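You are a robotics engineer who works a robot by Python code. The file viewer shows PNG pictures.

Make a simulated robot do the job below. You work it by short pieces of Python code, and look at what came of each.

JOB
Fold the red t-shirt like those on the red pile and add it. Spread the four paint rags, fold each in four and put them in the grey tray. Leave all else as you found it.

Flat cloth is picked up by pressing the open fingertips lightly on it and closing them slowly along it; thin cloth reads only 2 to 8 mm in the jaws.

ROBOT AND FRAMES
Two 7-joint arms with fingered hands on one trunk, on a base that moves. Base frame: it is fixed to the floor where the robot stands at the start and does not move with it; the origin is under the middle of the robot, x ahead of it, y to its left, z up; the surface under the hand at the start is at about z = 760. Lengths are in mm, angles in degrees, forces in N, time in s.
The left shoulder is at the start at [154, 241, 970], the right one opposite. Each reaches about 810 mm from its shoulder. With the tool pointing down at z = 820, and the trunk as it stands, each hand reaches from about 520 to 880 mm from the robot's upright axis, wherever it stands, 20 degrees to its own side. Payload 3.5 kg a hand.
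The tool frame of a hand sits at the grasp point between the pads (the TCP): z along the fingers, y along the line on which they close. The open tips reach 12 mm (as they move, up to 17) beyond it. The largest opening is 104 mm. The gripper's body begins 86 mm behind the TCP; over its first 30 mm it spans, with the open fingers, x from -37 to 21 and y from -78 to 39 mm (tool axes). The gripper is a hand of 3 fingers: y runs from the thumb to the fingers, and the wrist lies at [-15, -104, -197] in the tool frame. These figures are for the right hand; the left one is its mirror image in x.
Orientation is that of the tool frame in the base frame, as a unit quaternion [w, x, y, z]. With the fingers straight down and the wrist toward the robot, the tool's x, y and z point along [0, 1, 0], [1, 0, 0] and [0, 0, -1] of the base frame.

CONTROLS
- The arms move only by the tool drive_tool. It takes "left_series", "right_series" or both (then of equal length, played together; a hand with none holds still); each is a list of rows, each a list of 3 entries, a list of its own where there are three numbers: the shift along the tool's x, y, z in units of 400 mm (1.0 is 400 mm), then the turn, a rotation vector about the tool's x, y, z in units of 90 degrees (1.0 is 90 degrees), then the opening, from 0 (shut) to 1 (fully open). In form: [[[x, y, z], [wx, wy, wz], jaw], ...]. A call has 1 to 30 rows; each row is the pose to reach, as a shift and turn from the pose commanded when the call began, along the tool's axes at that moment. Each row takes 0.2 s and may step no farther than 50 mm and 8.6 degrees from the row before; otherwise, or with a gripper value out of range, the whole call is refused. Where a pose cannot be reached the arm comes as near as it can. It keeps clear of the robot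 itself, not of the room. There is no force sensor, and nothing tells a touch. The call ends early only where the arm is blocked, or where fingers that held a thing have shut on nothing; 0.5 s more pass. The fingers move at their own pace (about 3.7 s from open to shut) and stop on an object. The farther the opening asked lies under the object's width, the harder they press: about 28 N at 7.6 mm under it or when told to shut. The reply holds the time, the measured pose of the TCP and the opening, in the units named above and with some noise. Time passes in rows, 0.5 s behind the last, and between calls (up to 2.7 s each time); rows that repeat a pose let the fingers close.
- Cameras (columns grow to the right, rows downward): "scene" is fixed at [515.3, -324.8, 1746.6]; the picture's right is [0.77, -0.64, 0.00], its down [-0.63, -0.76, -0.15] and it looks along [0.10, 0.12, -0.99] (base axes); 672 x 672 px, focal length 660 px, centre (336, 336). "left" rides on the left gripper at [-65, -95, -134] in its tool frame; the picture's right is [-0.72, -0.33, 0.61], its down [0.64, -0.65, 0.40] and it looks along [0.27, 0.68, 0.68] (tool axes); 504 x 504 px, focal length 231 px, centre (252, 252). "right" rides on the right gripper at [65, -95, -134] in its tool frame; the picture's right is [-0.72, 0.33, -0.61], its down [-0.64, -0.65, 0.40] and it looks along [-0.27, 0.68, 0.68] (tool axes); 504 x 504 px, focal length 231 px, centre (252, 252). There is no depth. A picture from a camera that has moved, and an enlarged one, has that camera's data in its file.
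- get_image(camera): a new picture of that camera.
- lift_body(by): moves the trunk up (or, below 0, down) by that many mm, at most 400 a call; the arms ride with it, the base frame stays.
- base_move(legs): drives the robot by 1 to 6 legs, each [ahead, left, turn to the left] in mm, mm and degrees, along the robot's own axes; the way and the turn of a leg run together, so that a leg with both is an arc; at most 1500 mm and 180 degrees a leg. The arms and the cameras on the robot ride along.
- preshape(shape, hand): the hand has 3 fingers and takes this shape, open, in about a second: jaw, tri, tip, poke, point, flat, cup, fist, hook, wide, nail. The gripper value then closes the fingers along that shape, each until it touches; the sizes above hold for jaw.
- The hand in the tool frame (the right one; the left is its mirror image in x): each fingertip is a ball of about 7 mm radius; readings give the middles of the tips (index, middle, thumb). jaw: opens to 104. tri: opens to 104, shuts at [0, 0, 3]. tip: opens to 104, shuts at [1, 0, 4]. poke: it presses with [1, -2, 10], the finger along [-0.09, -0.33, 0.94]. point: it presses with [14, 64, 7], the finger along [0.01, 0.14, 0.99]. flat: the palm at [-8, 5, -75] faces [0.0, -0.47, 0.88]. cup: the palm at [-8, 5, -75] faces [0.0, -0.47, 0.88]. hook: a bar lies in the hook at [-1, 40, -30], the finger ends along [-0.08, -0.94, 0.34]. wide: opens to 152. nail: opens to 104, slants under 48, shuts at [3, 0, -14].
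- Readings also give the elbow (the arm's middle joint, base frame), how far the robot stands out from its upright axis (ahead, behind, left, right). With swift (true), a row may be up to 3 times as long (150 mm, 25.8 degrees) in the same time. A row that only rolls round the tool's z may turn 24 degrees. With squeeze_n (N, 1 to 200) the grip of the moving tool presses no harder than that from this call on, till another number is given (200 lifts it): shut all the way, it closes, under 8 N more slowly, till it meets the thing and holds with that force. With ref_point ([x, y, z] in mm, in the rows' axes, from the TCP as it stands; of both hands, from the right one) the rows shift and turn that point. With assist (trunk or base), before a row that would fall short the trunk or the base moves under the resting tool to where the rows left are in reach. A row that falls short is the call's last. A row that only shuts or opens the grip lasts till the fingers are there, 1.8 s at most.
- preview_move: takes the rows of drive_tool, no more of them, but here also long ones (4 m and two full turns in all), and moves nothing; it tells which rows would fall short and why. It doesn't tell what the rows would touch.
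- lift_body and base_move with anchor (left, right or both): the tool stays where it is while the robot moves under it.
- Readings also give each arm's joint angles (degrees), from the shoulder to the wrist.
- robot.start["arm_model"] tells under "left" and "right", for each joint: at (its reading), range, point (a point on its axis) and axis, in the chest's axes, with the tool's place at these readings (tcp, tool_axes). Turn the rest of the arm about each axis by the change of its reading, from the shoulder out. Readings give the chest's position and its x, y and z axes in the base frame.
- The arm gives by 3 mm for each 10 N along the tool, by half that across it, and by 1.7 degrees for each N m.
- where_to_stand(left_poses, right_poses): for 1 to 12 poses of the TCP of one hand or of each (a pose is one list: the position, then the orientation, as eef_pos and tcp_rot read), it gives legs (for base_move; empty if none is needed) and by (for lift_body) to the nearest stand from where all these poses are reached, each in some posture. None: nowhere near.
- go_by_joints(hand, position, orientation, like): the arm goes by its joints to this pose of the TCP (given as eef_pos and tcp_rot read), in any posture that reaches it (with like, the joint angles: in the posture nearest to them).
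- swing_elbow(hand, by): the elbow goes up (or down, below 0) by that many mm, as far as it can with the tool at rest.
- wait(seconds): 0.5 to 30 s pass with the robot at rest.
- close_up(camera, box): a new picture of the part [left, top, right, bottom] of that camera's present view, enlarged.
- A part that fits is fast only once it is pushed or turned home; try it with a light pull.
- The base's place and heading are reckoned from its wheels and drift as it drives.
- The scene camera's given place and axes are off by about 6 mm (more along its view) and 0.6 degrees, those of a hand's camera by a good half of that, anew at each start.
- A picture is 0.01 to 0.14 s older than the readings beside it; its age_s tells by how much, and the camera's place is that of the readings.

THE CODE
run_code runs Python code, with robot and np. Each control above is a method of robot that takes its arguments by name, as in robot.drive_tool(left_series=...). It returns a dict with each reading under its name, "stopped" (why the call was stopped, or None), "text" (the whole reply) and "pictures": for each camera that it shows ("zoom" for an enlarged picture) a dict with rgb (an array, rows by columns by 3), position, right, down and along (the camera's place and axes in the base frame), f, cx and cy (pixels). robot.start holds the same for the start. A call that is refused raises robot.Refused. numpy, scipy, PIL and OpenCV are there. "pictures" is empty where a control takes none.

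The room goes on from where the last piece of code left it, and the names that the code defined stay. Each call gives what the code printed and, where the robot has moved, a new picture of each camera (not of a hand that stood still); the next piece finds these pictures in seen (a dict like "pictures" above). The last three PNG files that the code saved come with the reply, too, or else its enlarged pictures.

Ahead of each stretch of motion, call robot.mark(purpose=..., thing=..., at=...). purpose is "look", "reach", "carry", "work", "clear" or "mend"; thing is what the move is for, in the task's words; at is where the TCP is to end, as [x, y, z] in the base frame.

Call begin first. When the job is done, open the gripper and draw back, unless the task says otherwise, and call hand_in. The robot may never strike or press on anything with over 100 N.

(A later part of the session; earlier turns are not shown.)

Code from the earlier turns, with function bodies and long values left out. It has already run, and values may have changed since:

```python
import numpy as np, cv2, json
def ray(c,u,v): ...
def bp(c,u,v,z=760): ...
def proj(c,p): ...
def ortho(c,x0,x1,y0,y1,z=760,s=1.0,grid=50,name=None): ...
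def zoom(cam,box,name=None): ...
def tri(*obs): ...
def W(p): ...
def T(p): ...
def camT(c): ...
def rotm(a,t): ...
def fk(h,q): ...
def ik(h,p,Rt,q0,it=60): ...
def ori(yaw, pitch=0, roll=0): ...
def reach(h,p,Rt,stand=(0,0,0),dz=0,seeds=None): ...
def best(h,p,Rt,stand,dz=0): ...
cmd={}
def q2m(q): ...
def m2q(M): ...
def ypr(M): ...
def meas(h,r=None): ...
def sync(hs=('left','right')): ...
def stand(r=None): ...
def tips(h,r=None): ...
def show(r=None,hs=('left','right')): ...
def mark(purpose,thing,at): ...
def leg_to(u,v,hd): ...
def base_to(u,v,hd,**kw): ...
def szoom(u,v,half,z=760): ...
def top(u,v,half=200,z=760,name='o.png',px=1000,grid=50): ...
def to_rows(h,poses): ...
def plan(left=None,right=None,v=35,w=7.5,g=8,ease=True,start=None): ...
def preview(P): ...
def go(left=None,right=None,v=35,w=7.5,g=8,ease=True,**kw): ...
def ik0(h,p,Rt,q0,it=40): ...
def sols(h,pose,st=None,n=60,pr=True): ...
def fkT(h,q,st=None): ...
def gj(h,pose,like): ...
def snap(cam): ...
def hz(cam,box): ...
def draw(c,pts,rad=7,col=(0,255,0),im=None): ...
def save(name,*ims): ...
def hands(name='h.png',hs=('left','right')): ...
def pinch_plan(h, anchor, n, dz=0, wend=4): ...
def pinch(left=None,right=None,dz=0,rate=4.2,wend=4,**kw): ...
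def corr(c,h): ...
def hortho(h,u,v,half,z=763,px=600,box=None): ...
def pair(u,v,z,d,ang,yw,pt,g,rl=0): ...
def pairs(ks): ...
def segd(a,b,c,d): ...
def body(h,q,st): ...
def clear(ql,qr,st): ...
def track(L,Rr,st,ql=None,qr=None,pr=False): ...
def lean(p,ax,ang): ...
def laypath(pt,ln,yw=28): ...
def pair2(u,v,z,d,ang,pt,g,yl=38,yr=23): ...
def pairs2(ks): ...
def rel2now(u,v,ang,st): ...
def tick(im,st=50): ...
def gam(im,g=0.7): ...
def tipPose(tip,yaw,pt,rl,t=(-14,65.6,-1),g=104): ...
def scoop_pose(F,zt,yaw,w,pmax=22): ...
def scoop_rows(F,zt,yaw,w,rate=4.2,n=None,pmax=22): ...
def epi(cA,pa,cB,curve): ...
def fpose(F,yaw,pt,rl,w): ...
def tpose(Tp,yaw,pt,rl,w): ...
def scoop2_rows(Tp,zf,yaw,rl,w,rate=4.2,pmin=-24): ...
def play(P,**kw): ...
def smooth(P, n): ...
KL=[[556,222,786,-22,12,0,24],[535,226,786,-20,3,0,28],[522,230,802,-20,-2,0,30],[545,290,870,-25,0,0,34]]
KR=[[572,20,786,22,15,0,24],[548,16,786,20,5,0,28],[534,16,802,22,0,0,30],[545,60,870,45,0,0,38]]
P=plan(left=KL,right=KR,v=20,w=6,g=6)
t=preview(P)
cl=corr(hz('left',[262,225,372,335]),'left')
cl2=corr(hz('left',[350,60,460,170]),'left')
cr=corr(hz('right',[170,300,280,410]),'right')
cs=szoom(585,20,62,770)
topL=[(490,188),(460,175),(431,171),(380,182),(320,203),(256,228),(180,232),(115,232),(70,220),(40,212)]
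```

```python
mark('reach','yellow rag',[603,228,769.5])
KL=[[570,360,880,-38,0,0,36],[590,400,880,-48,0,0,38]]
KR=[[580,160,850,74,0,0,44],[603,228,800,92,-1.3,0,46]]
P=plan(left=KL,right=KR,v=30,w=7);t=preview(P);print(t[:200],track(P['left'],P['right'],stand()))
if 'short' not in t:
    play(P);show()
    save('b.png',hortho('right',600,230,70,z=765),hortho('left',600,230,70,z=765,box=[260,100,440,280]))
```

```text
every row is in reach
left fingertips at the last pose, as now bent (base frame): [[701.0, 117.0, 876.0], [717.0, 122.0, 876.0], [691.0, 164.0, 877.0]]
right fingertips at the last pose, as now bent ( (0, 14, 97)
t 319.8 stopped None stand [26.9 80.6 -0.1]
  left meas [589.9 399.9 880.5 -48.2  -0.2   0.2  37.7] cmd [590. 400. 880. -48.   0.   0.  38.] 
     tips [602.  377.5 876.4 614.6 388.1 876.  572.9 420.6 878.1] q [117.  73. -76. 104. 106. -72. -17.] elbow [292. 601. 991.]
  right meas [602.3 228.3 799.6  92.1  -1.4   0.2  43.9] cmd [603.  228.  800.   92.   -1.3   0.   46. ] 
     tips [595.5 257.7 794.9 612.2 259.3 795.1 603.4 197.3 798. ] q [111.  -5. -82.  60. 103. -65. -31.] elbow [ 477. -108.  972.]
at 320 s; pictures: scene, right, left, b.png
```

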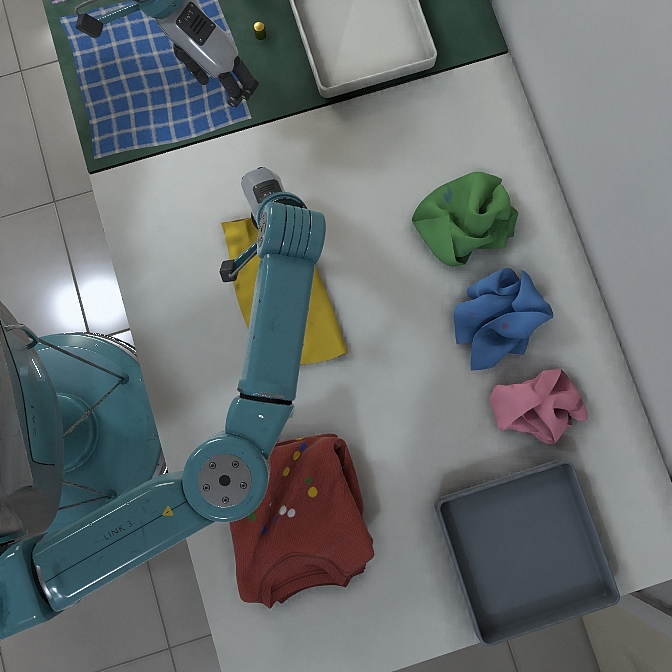

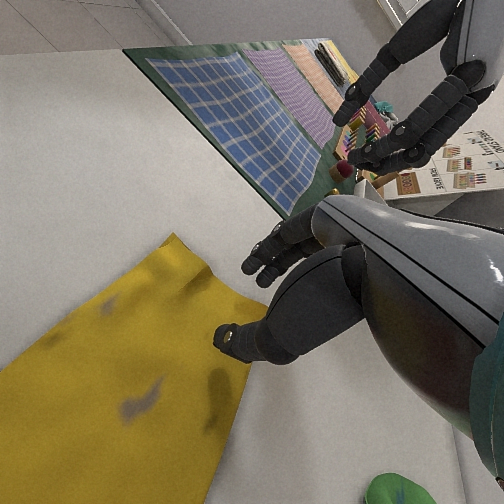

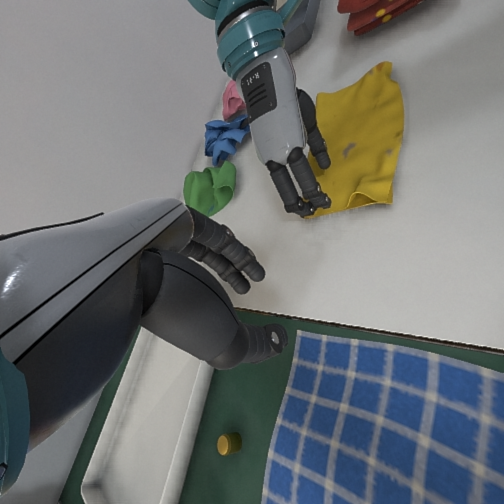

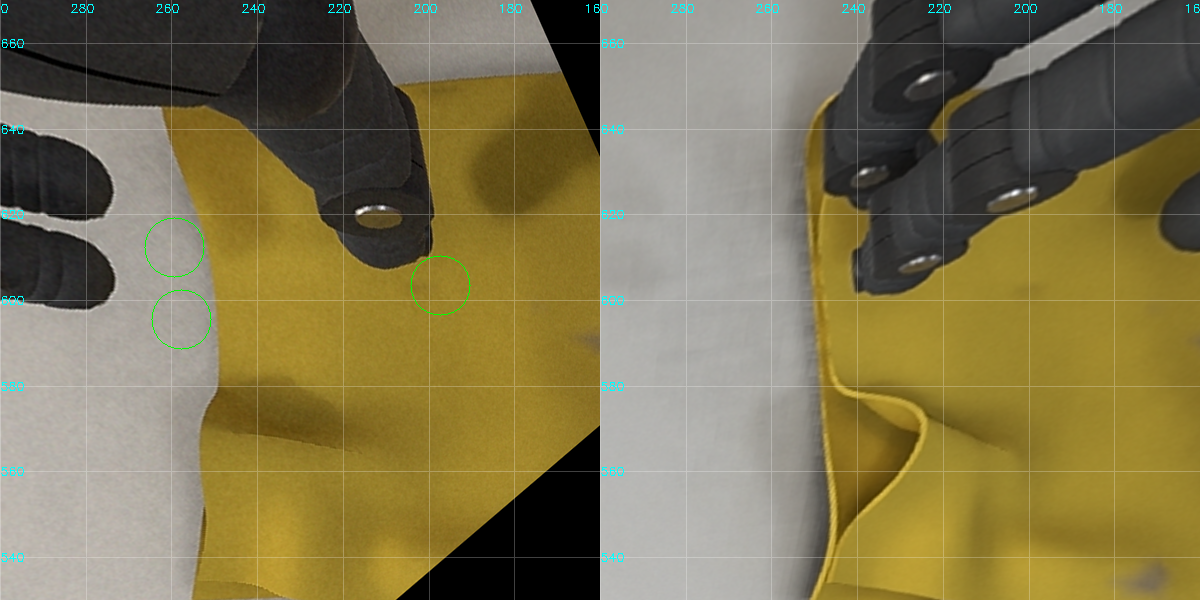

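```python
go(right=[[602,230,769.3,92,-1.3,0,46]],v=18);show(hs=['right'])
r=pinch(right=-1,dz=-0.4,squeeze_n=12);show(hs=['right'])
c=snap('left');p=proj(c,np.array([600,215,780.]))
cl=corr(hz('left',[p[0]-50,p[1]-50,p[0]+50,p[1]+50]),'left');cr=corr(hz('right',[154,205,334,385]),'right')
save('a.png',gam(cl['rgb'],0.8),gam(cr['rgb'],0.8))
```

```text
t 320.7 stopped None stand [26.8 80.6 -0.1]
  right meas [601.8 230.6 772.7  92.   -0.9  -0.1  44.2] cmd [602.  230.  769.3  92.   -1.3   0.   46. ] 
     tips [595.  258.7 768.4 612.1 260.2 768.3 602.8 199.6 770.8] q [108.  -4. -83.  60. 101. -62. -31.] elbow [ 476. -109.  955.]
t 323.3 stopped None stand [26.9 80.6 -0.1]
  right meas [602.1 209.6 771.2  92.   -1.1   0.2  11.7] cmd [602.7 209.  769.4  92.   -1.3   0.    0. ] 
     tips [596.9 218.6 767.8 612.3 218.8 769.2 601.9 204.9 771.6] q [107.  -0. -83.  65. 100. -63. -30.] elbow [ 478. -130.  953.]
at 323 s; pictures: scene, right, a.png
```

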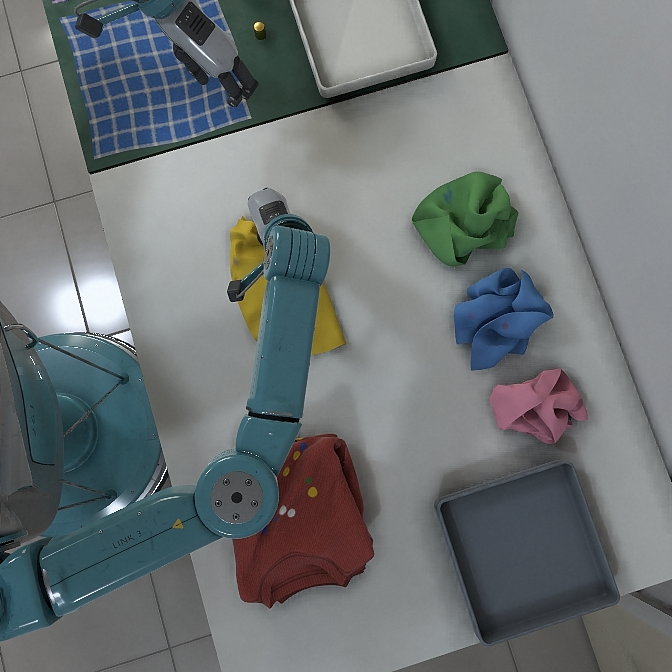

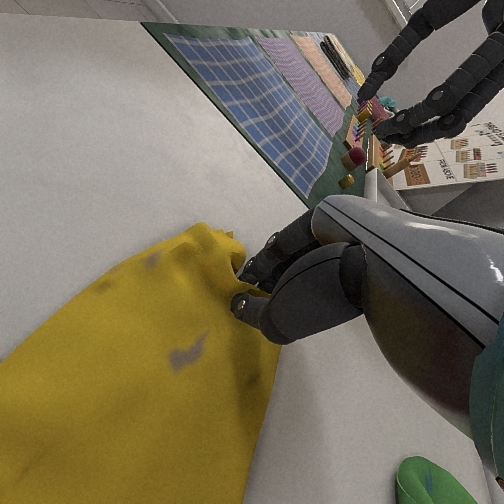

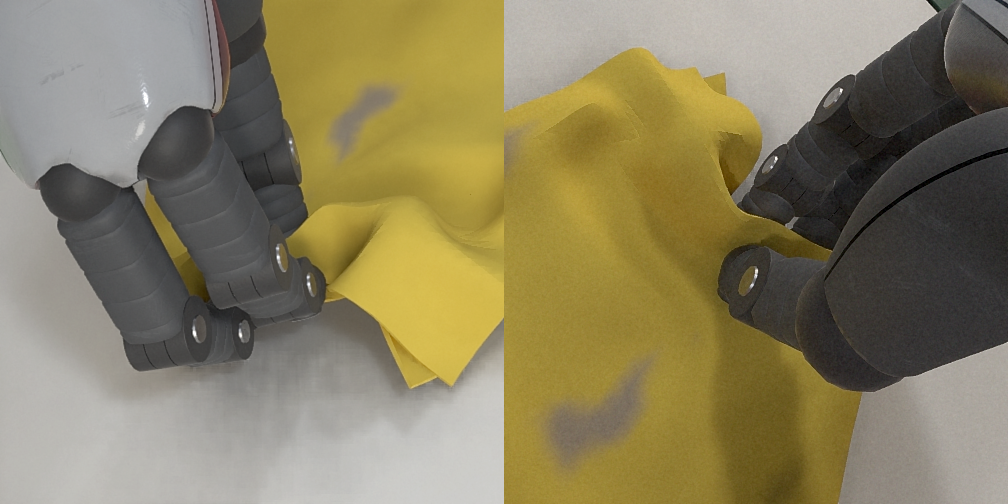

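```python
mark('work','yellow rag',[608,60,790])
c0=cmd['right'].copy()
A=np.array([c0+[0,0,5,0,0,0,0],c0+[0,0,6,0,0,0,0],c0+[0,0,7,0,0,0,0],c0+[0,-2,16,0,0,0,0],c0+[0,-7,30,0,0,0,0],c0+[0,-14,42,0,0,0,0]])
play({'right':A});show(hs=['right'])
c=snap('left');p=proj(c,np.array([600,205,795.]))
cl=corr(hz('left',[p[0]-60,p[1]-50,p[0]+60,p[1]+70]),'left');cr=corr(hz('right',[134,185,354,405]),'right')
save('a.png',gam(cl['rgb'],0.8),gam(cr['rgb'],0.8))
```

```text
t 324.9 stopped None stand [26.9 80.6 -0.1]
  right meas [601.6 194.8 812.   91.9  -1.3   0.1   9.4] cmd [602.7 195.  811.4  92.   -1.3   0.    0. ] 
     tips [595.1 203.9 808.7 611.9 204.  810.  601.1 188.8 811.2] q [112.   2. -82.  68. 103. -66. -29.] elbow [ 480. -144.  977.]
at 325 s; pictures: scene, right, a.png
```

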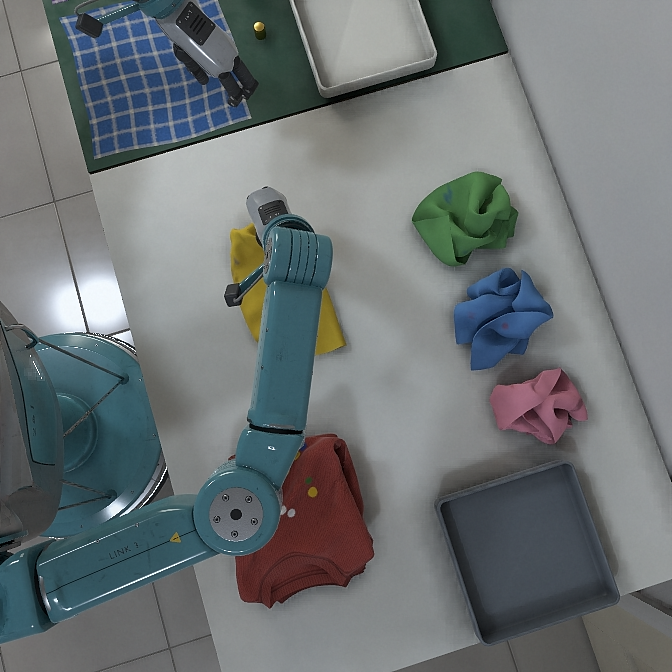

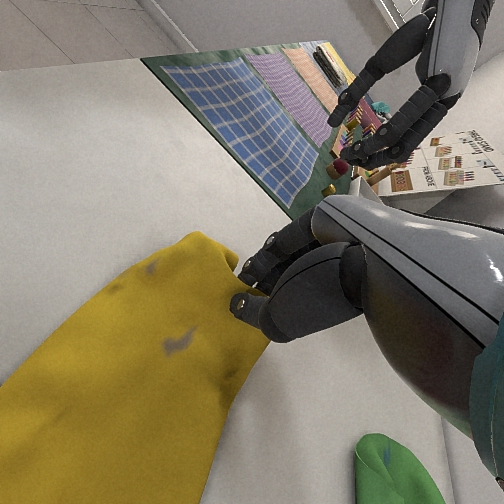

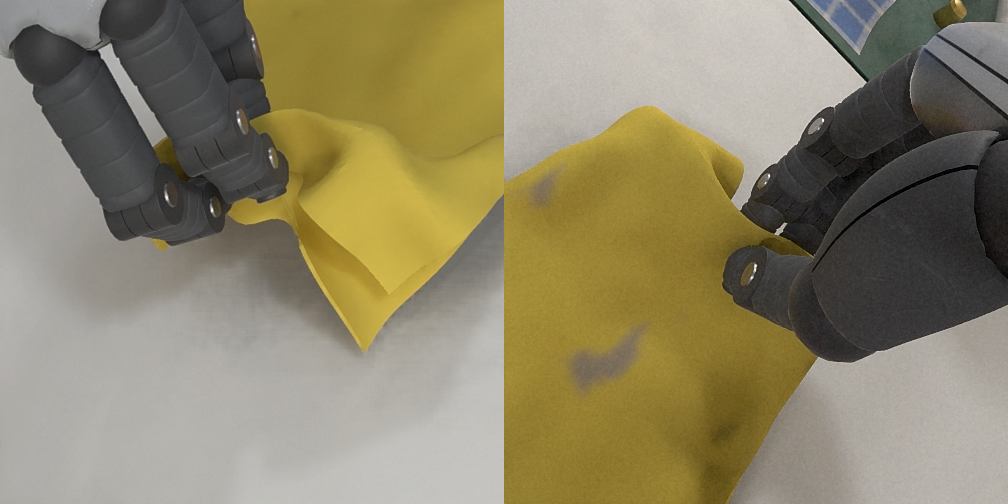

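```python
top(600,125,170,name='c.png')
save('b.png',hortho('right',590,110,130,z=765,px=800,box=[0,220,284,504]))
```

```text
at 325 s; pictures: c.png, b.png
```

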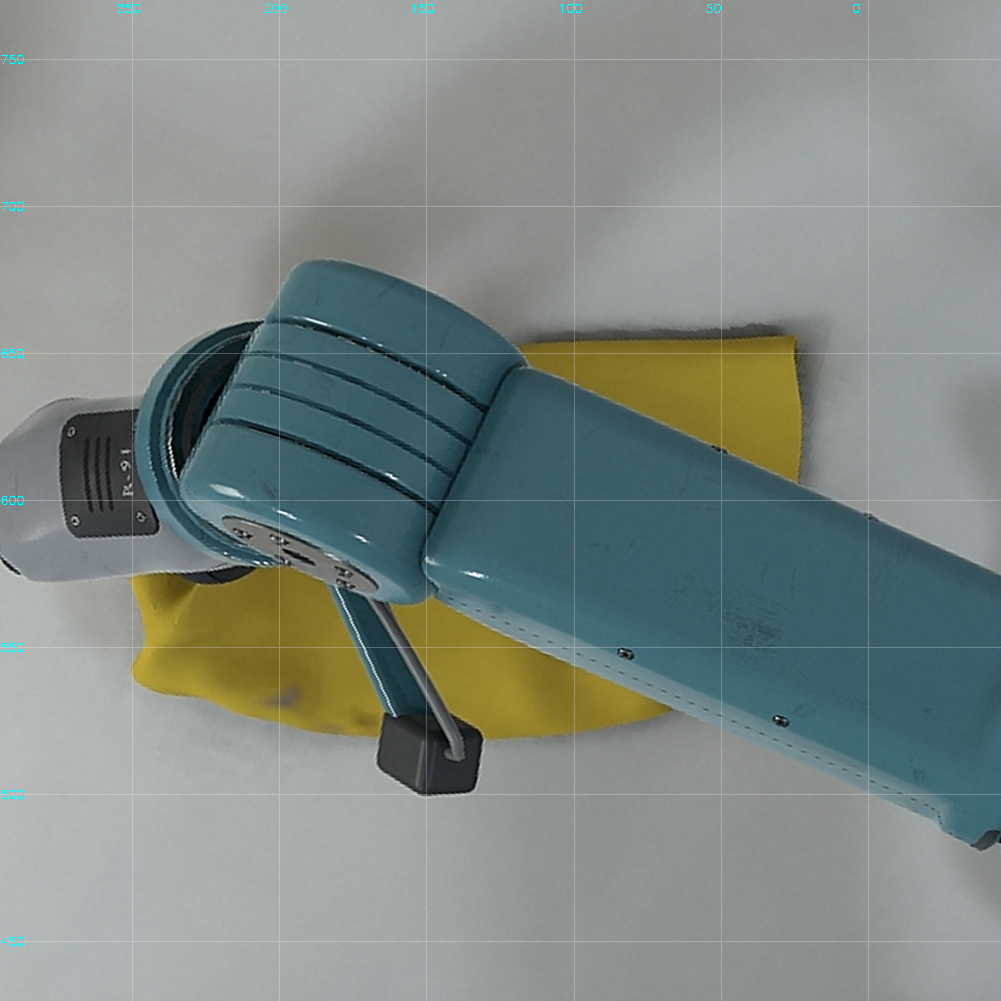

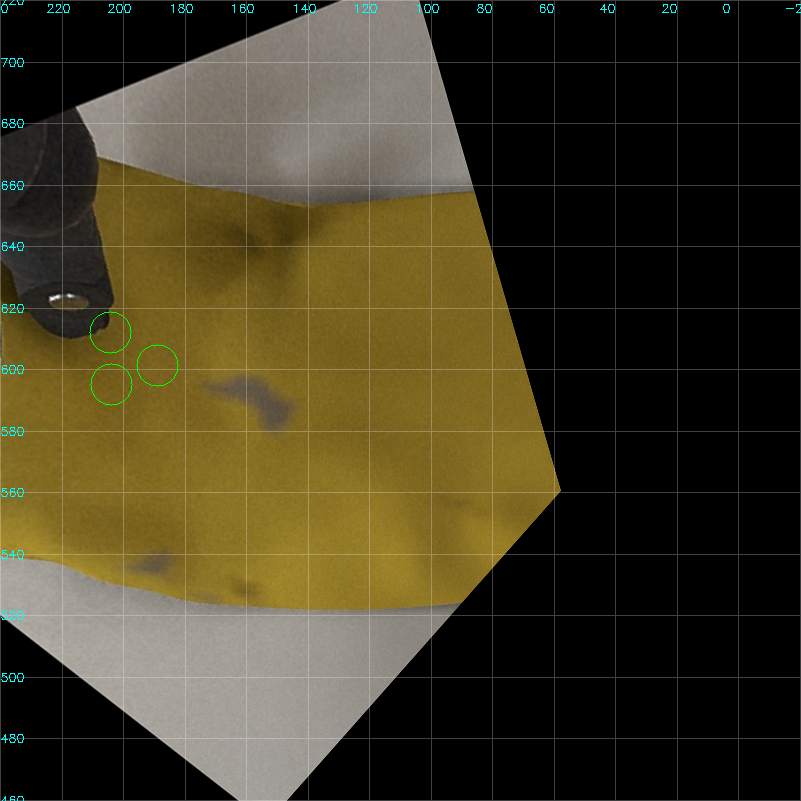

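```python
K=[[604,165,825,92,3,0,0],[605,133,828,92,12,0,0],[607,100,815,92,22,0,0],[608,80,793,92,28,0,0]]
P=plan(right=K,v=22,w=5);t=preview(P);print(t[:200])
if 'short' not in t:
    play(P);show(hs=['right'])
    c=snap('left');p=proj(c,np.array([595,100,780.]))
    cl=corr(hz('left',[p[0]-60,p[1]-60,p[0]+60,p[1]+60]),'left');cr=corr(hz('right',[94,165,354,425]),'right')
    save('a.png',gam(cl['rgb'],0.8),gam(cr['rgb'],0.8));top(600,100,130,name='c.png')
```

```text
every row is in reach
right fingertips at the last pose, as now bent (base frame): [[589.0, -150.0, 794.0], [605.0, -156.0, 795.0], [589.0, -165.0, 789.0]]
t 327.0 stopped None stand [26.9 80.6 -0.1]
  right meas [607.6  79.7 792.3  92.   28.    0.    9.4] cmd [608.  80. 793.  92.  28.   0.   0.] 
     tips [601.1  89.2 794.  617.9  88.7 794.9 607.1  74.8 788.7] q [ 88.  32. -64.  88. 117. -55. -54.] elbow [ 430. -296.  875.]
at 327 s; pictures: scene, right, a.png, c.png
```

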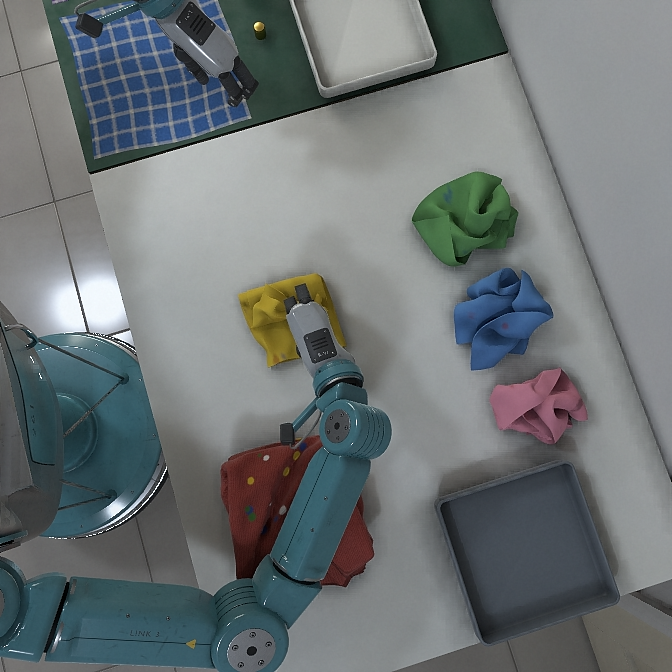

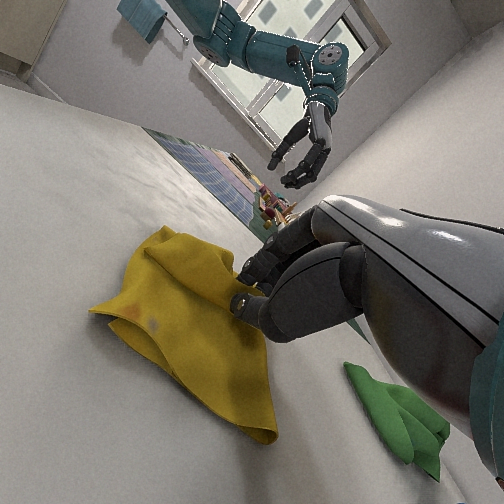

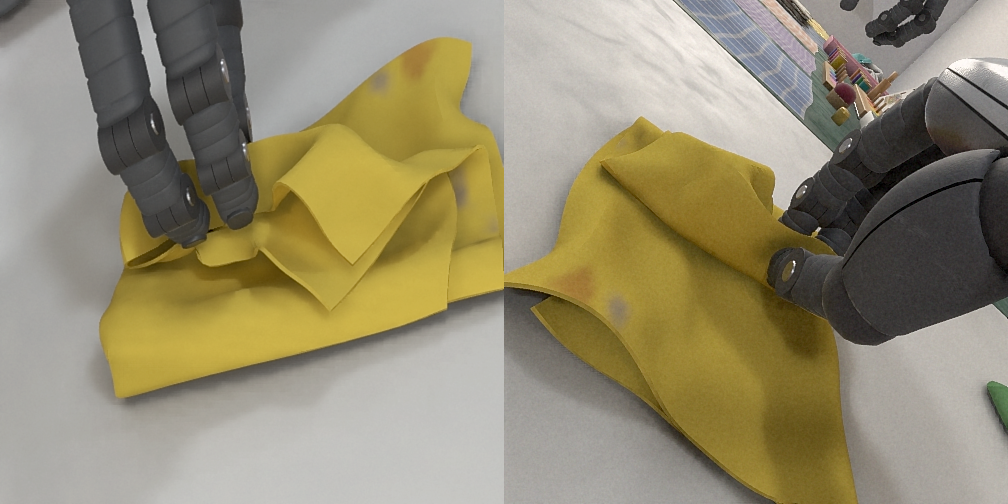

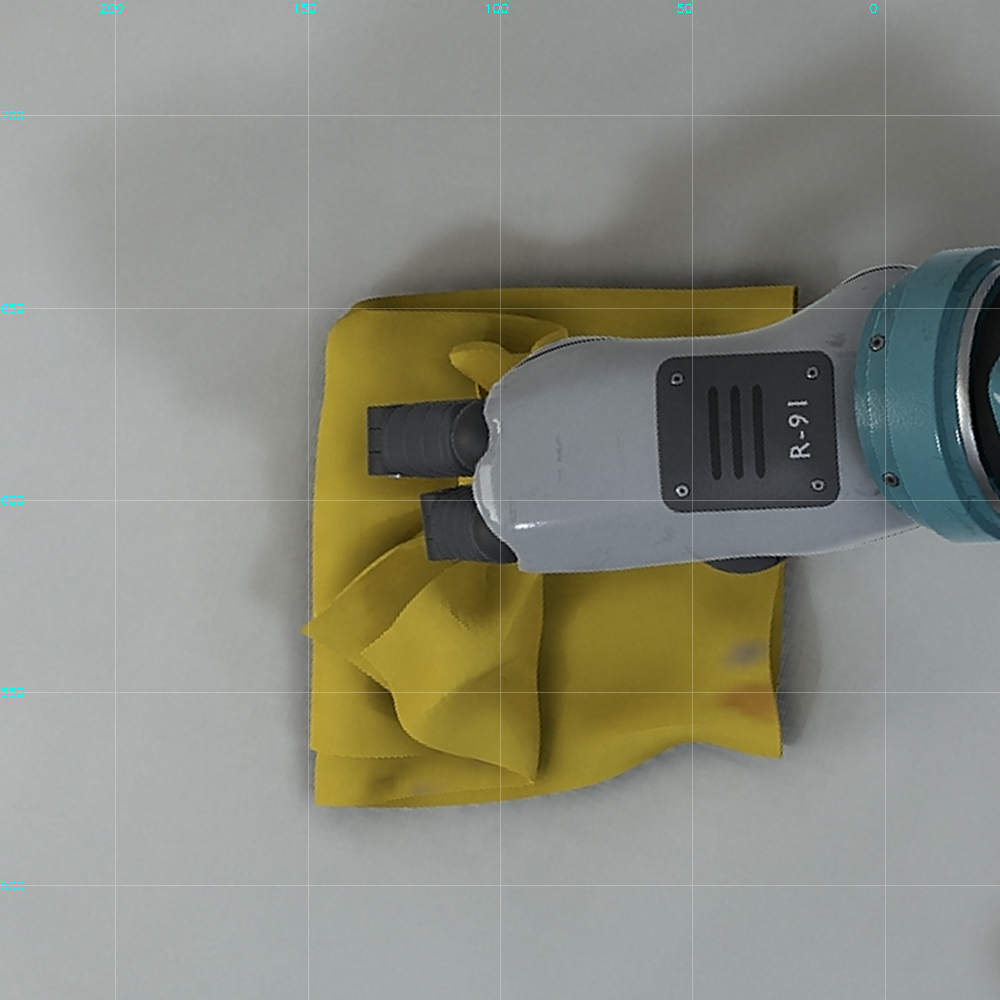

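```python
K=[fpose((607,84,792),92,22,0,22),fpose((600,60,786),92,12,0,26),fpose((590,25,783),92,8,0,26),fpose((586,5,792),92,6,0,26),[586,-5,850,92,4,0,30]]
print(np.round(K))
P=plan(right=K,v=16,w=5,g=6);t=preview(P);print(t[:200])
if 'short' not in t:
    play(P);show(hs=['right'])
    c=snap('left');p=proj(c,np.array([595,100,780.]))
    cl=corr(hz('left',[p[0]-60,p[1]-60,p[0]+60,p[1]+60]),'left');cr=corr(hz('right',[94,145,354,405]),'right')
    save('a.png',gam(cl['rgb'],0.8),gam(cr['rgb'],0.8));top(600,100,130,name='c.png')
```

```text
[[608.  65. 789.  92.  22.   0.  22.]
 [601.  39. 786.  92.  12.   0.  26.]
 [591.   4. 784.  92.   8.   0.  26.]
 [587. -16. 794.  92.   6.   0.  26.]
 [586.  -5. 850.  92.   4.   0.  30.]]
every row is in reach
right fingertips at the last pose, as now bent (base frame): [[536.0, -220.0, 847.0], [552.0, -226.0, 848.0], [535.0, -236.0, 848.0]]
t 330.4 stopped None stand [26.9 80.6 -0.1]
  right meas [585.5  -4.8 850.4  92.1   4.3   0.1  27.6] cmd [586.  -5. 850.  92.   4.   0.  30.] 
     tips [578.4  16.4 847.5 595.6  17.8 848.2 585.7 -27.2 846. ] q [107.  38. -71.  95. 112. -73. -37.] elbow [ 431. -327.  961.]
at 330 s; pictures: scene, right, a.png, c.png
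```

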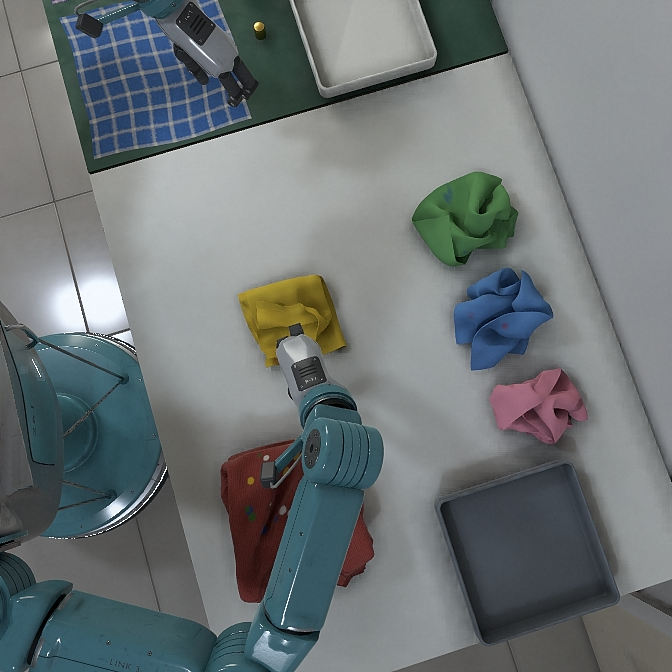

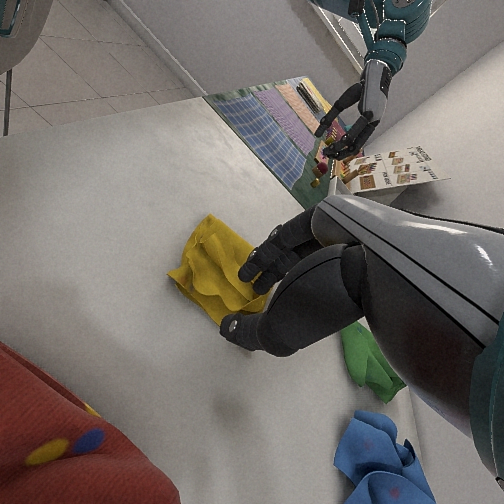

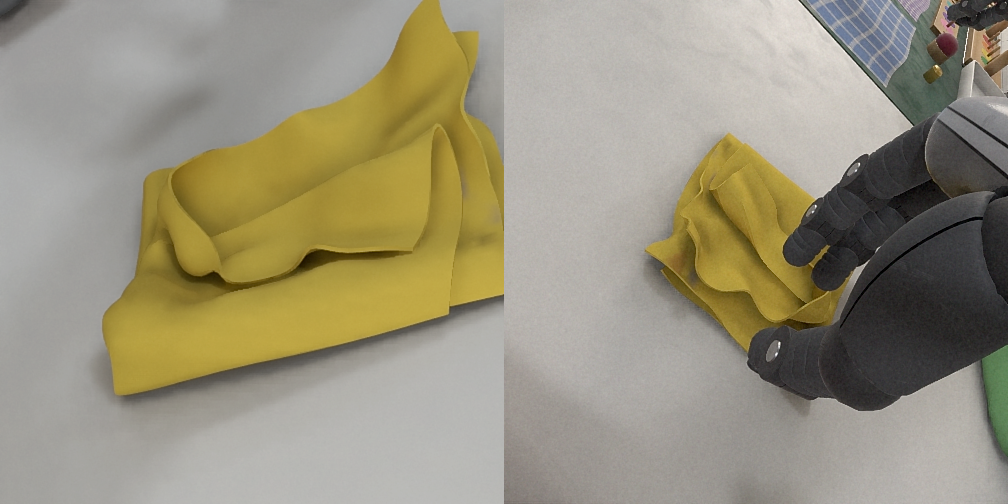

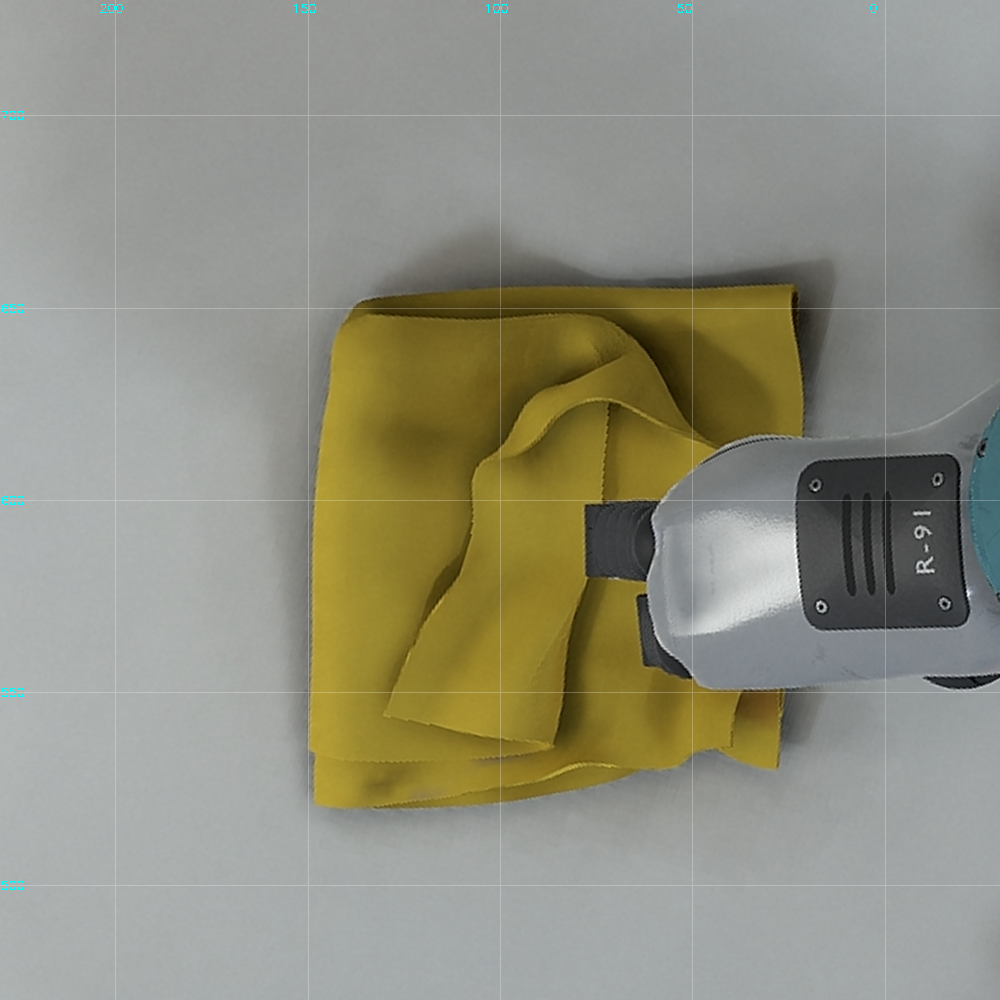

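```python
cs=szoom(590,95,85,775);save('a.png',gam(cs['rgb'],0.8),gam(cl['rgb'],0.8))
top(515,-190,150,z=825,name='c.png')
```

```text
at 330 s; pictures: a.png, c.png
```

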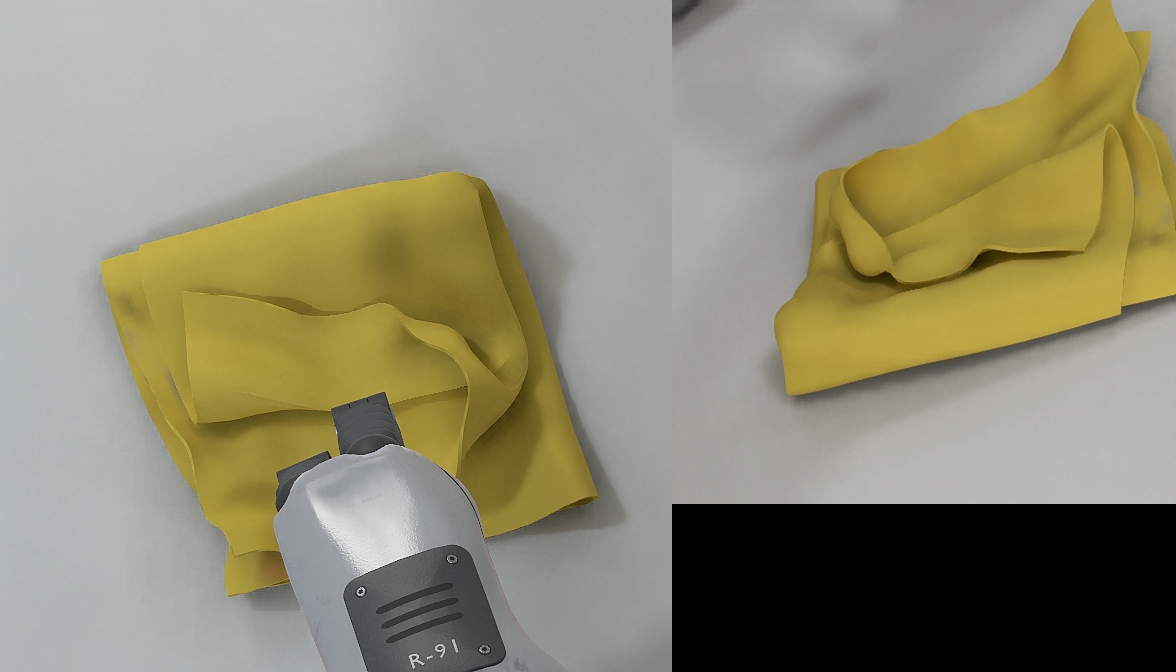

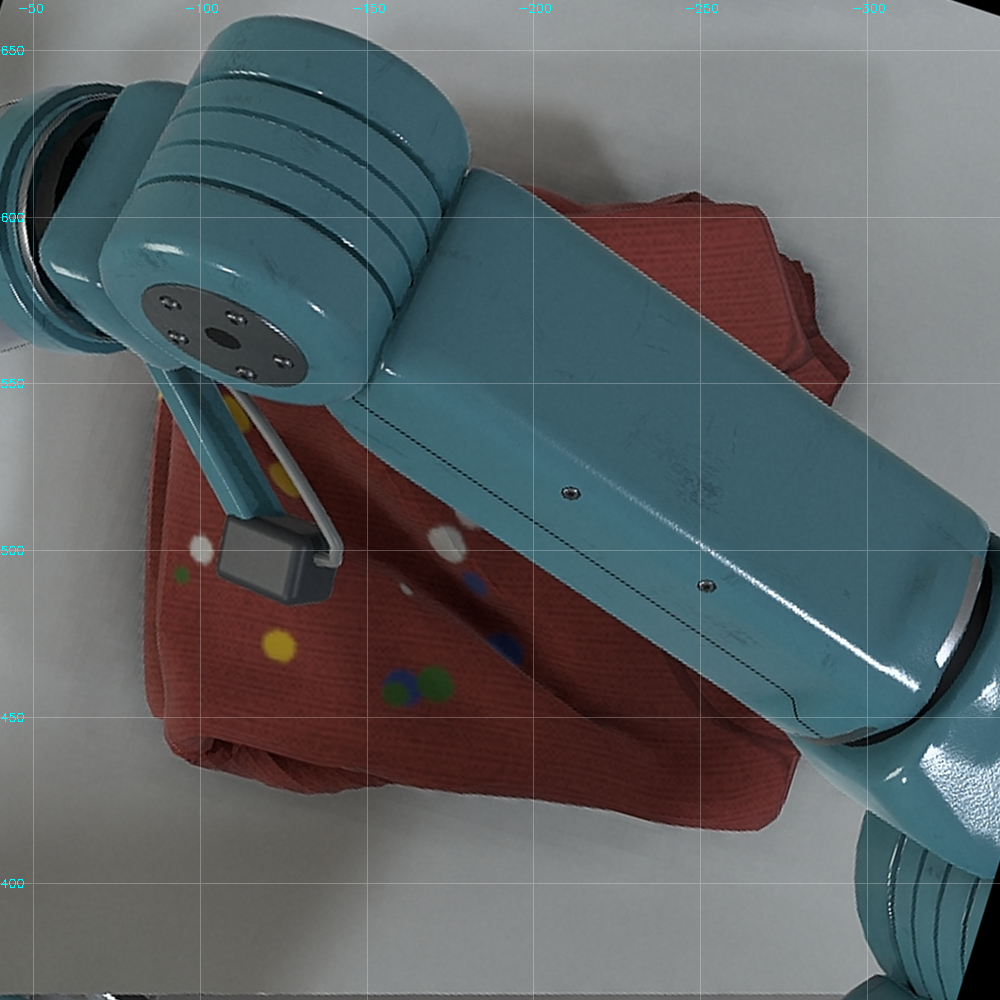

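```python
print('corner',tri((cs,183,292),(cl,414,250)))
print('apex near',tri((cs,197,422),(cl,437,125)))
fl=[(183,292),(250,300),(305,313),(345,312),(385,303),(405,320)]
for pa in [(360,252),(312,249),(285,270),(250,282),(222,276)]: print(pa,epi(cl,pa,cs,fl))
print('spine near outer',tri((cs,139,245),(cl,448,312)))
print('spine far',epi(cl,(105,315),cs,[(450,172),(470,180),(490,215),(510,290)]))
print('near edge top',epi(cl,(462,215),cs,[(139,245),(150,310),(170,375),(197,422)]))
print('crease roll',epi(cl,(170,180),cs,[(405,320),(440,340),(465,375),(465,420),(458,475)]),epi(cl,(205,150),cs,[(465,375),(465,420),(458,475)]))
```

```text
corner (array([545.2, 124.6, 782. ]), [0.7, 0.7])
apex near (array([538.7,  80.9, 788.8]), [0.0, 0.0])
(360, 252) (array([560.1, 118. , 783.8]), [0.0, 0.0])
(312, 249) (array([575. , 109.7, 785.7]), [0.0, 0.0])
(285, 270) (array([586.3, 105.6, 779.2]), [0.0, 0.0])
(250, 282) (array([598.9, 103.2, 778.3]), [0.0, 0.0])
(222, 276) (array([607.2, 101.4, 783.7]), [0.0, 0.0])
spine near outer (array([536. , 146.2, 773.6]), [0.1, 0.1])
spine far (array([648. , 107.9, 792.6]), [0.0, 0.0])
near edge top (array([533.6, 107.6, 774.6]), [0.0, 0.0])
crease roll (array([616.1,  83.4, 814.2]), [0.0, 0.0]) (array([616.2,  44.3, 795.6]), [0.0, 0.0])
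at 330 s; pictures: none, as the robot has not moved
```

```python
mark('mend','yellow rag',[570,-10,790])
K=[fpose((572,100,835),90,-3,0,48),fpose((569,135,806),90,-7,0,54),fpose((568,136,782),90,-7,0,54),fpose((569,115,781.5),90,-7,0,54),fpose((574,70,782),90,-7,0,46),fpose((580,22,783),90,-7,0,40),fpose((582,8,800),90,-5,0,38),[590,20,860,90,0,0,38]]
print(np.round(K))
P=plan(right=K,v=19,w=5,g=7);t=preview(P);print(t[:200])
if 'short' not in t:
    play(P);show(hs=['right'])
    c=snap('left');p=proj(c,np.array([595,90,780.]))
    cl=corr(hz('left',[p[0]-60,p[1]-60,p[0]+60,p[1]+60]),'left');cr=corr(hz('right',[94,165,354,425]),'right')
    save('a.png',gam(cl['rgb'],0.8),gam(cr['rgb'],0.8));top(600,100,130,name='c.png')
```

```text
[[572.  69. 841.  90.  -3.   0.  48.]
 [569. 101. 814.  90.  -7.   0.  54.]
 [568. 102. 790.  90.  -7.   0.  54.]
 [569.  81. 790.  90.  -7.   0.  54.]
 [574.  40. 790.  90.  -7.   0.  46.]
 [580.  -5. 790.  90.  -7.   0.  40.]
 [582. -18. 806.  90.  -5.   0.  38.]
 [590.  20. 860.  90.   0.   0.  38.]]
every row is in reach
right fingertips at the last pose, as now bent (base frame): [[554.0, -187.0, 856.0], [570.0, -193.0, 856.0], [543.0, -230.0, 857.0]]
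t 334.9 stopped None stand [26.9 80.6 -0.1]
  right meas [590.1  19.9 859.5  90.2  -0.1  -0.2  39.8] cmd [590.  20. 860.  90.   0.   0.  38.] 
     tips [584.7  46.  855.9 600.7  45.8 855.8 590.   -7.4 856.9] q [112.  33. -75.  93. 110. -73. -31.] elbow [ 445. -303.  985.]
at 335 s; pictures: scene, right, a.png, c.png
```

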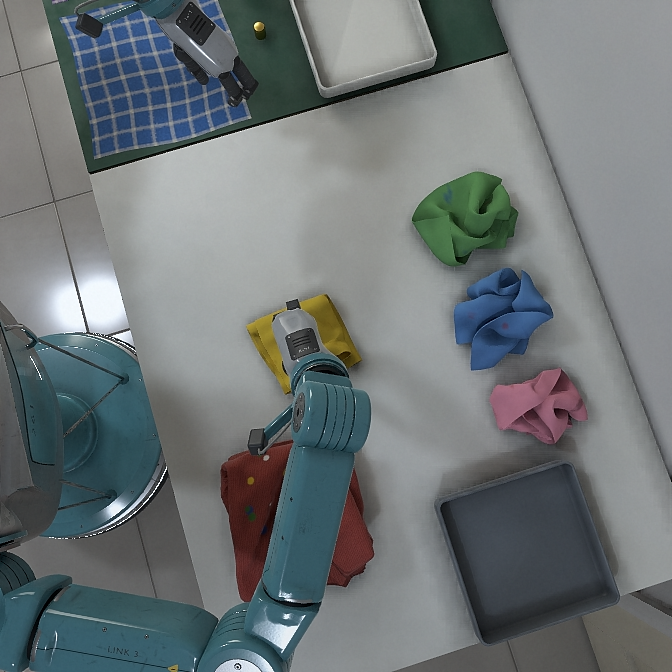

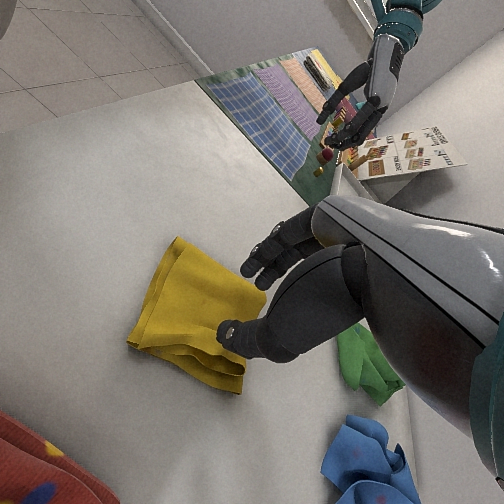

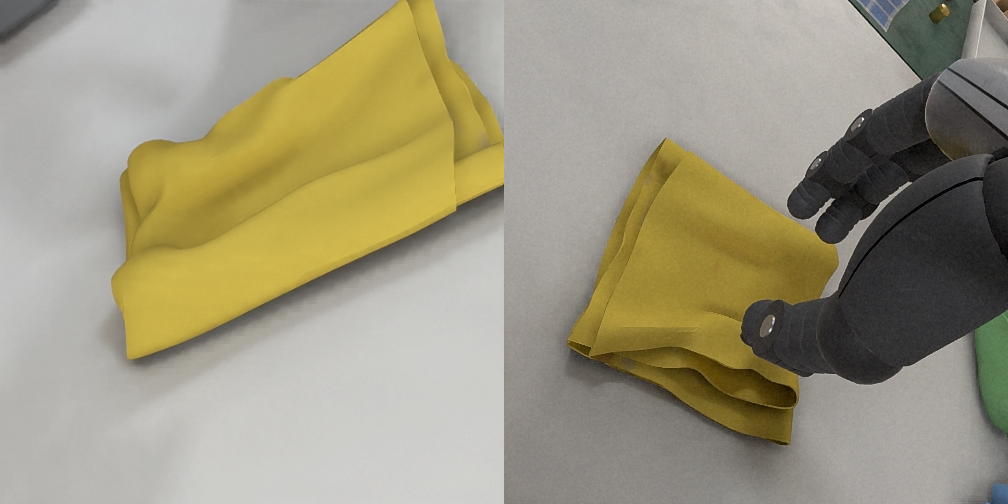

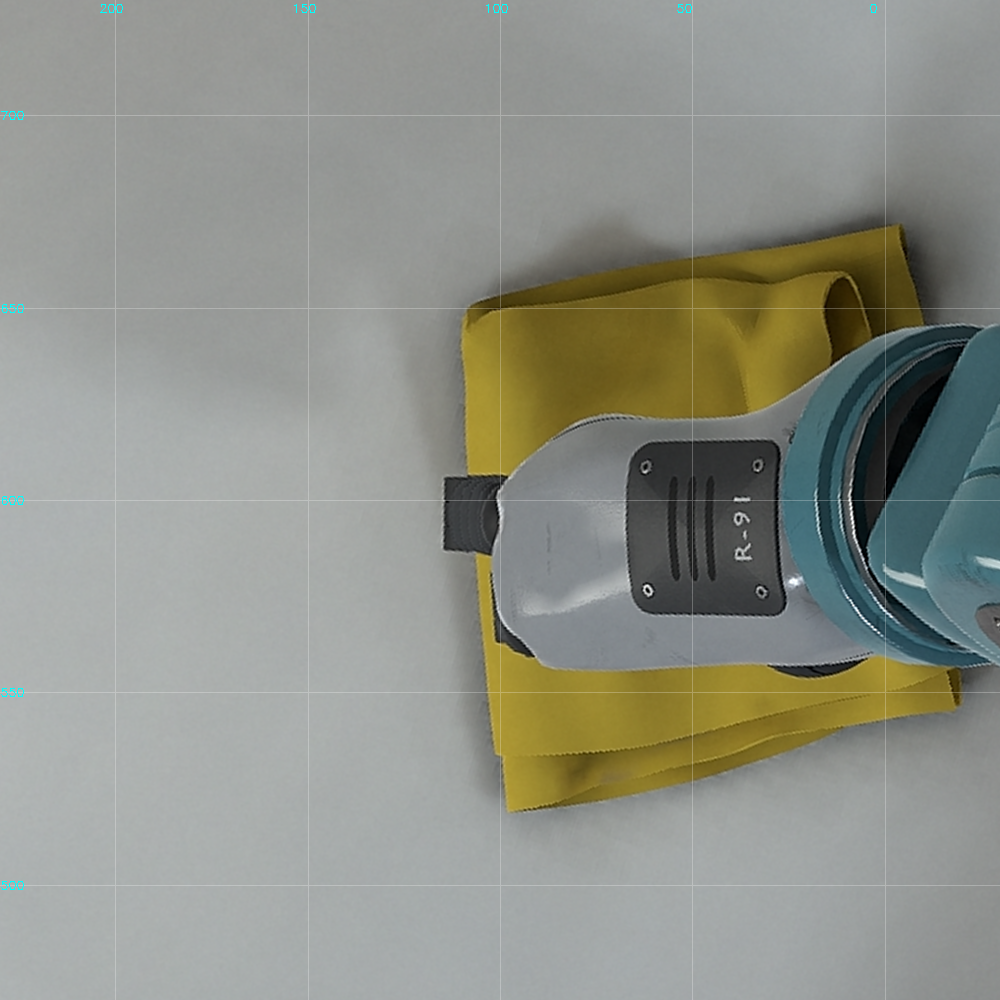

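```python
mark('reach','yellow rag',[600,87,772])
K=[[598,70,835,95,-4,0,34],[600,87,805,95,-6,0,32]]
go(right=K,v=25);show(hs=['right'])
save('b.png',hortho('right',600,85,70,z=770),hortho('left',600,85,70,z=770,box=[300,90,420,210]))
```

```text
t 336.4 stopped None stand [26.9 80.6 -0.1]
  right meas [599.8  87.  804.6  95.2  -5.8  -0.1  31.3] cmd [600.  87. 805.  95.  -6.   0.  32.] 
     tips [591.8 109.  798.3 608.4 110.  797.7 601.8  63.1 803.4] q [110.  18. -81.  82. 104. -72. -34.] elbow [ 473. -228.  973.]
at 336 s; pictures: scene, right, b.png
```

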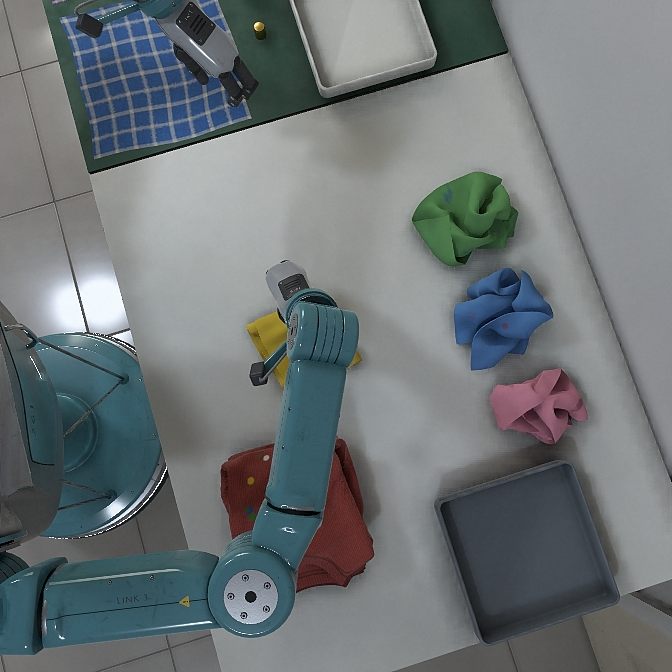

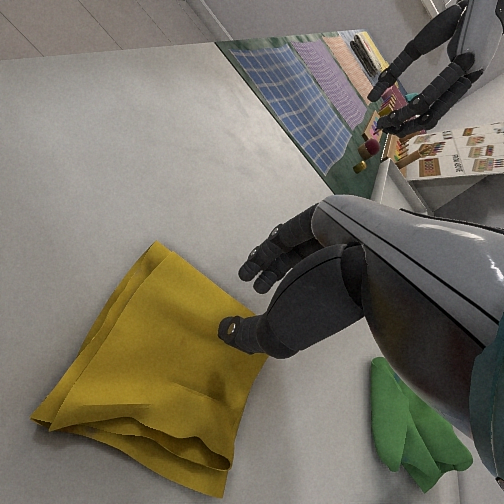

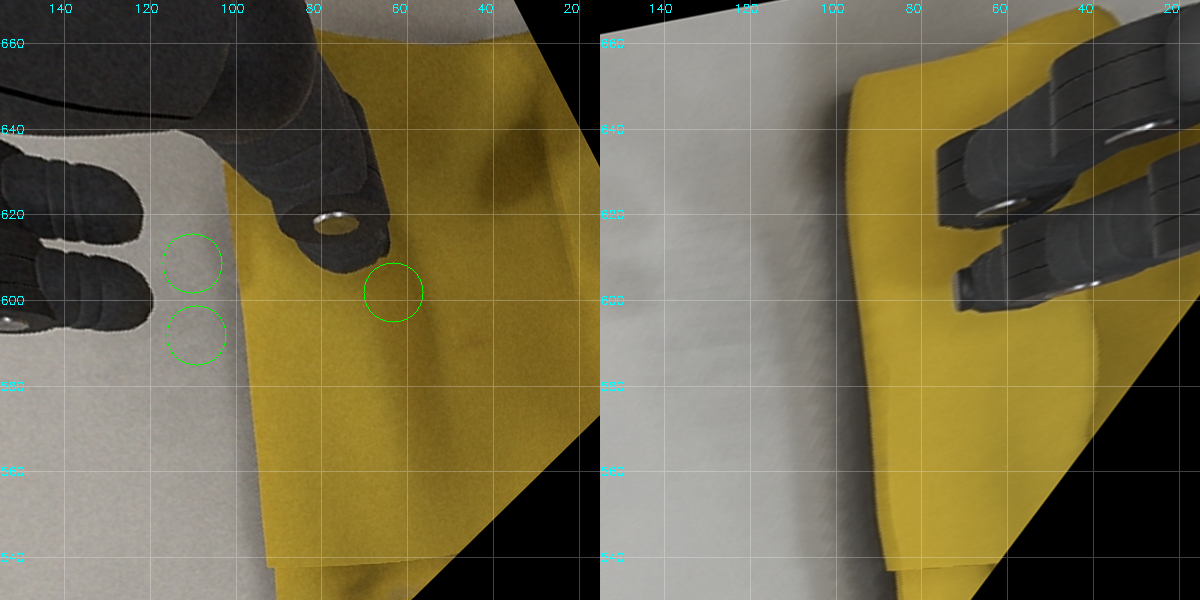

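```python
go(right=[[601,86,772,95,-6,0,32]],v=18);show(hs=['right'])
r=pinch(right=-1,dz=-1.2,wend=10,squeeze_n=12);show(hs=['right'])
def ease_off(h,tail):
    c0=cmd[h].copy()
    return np.array([c0+[0,0,5,0,0,0,0],c0+[0,0,7,0,0,0,0]]+[c0+np.r_[t,0,0,0,0] for t in tail])
mark('carry','yellow rag',[830,-335,790])
play({'right':ease_off('right',[(0,-1,16),(0,-6,32),(0,-14,50)])});show(hs=['right'])
c=snap('left');p=proj(c,np.array([600,65,795.]))
cl=corr(hz('left',[p[0]-55,p[1]-50,p[0]+55,p[1]+60]),'left');cr=corr(hz('right',[94,185,354,445]),'right')
save('a.png',gam(cl['rgb'],0.8),gam(cr['rgb'],0.8))
```

```text
t 337.2 stopped None stand [26.8 80.6 -0.1]
  right meas [600.2  87.1 773.9  95.3  -5.5  -0.2  31.1] cmd [601.  86. 772.  95.  -6.   0.  32.] 
     tips [592.1 107.9 767.  608.8 110.1 767.2 602.2  63.2 772.6] q [107.  19. -82.  82. 102. -69. -35.] elbow [ 471. -230.  955.]
t 339.2 stopped None stand [26.9 80.6 -0.1]
  right meas [602.   74.9 772.1  95.2  -5.7  -0.1  13.3] cmd [602.   75.1 771.9  95.   -6.    0.    0. ] 
     tips [595.6  85.5 768.6 613.1  87.6 769.3 601.4  70.2 773.3] q [107.  20. -82.  83. 102. -70. -36.] elbow [ 470. -239.  953.]
t 340.7 stopped None stand [26.9 80.6 -0.1]
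  right meas [601.2  61.3 821.6  95.2  -6.1  -0.   12.9] cmd [602.   61.1 821.9  95.   -6.    0.    0. ] 
     tips [594.2  70.6 818.5 611.6  73.2 818.5 600.7  56.6 822.8] q [112.  22. -80.  84. 106. -74. -35.] elbow [ 468. -248.  981.]
at 341 s; pictures: scene, right, a.png
```

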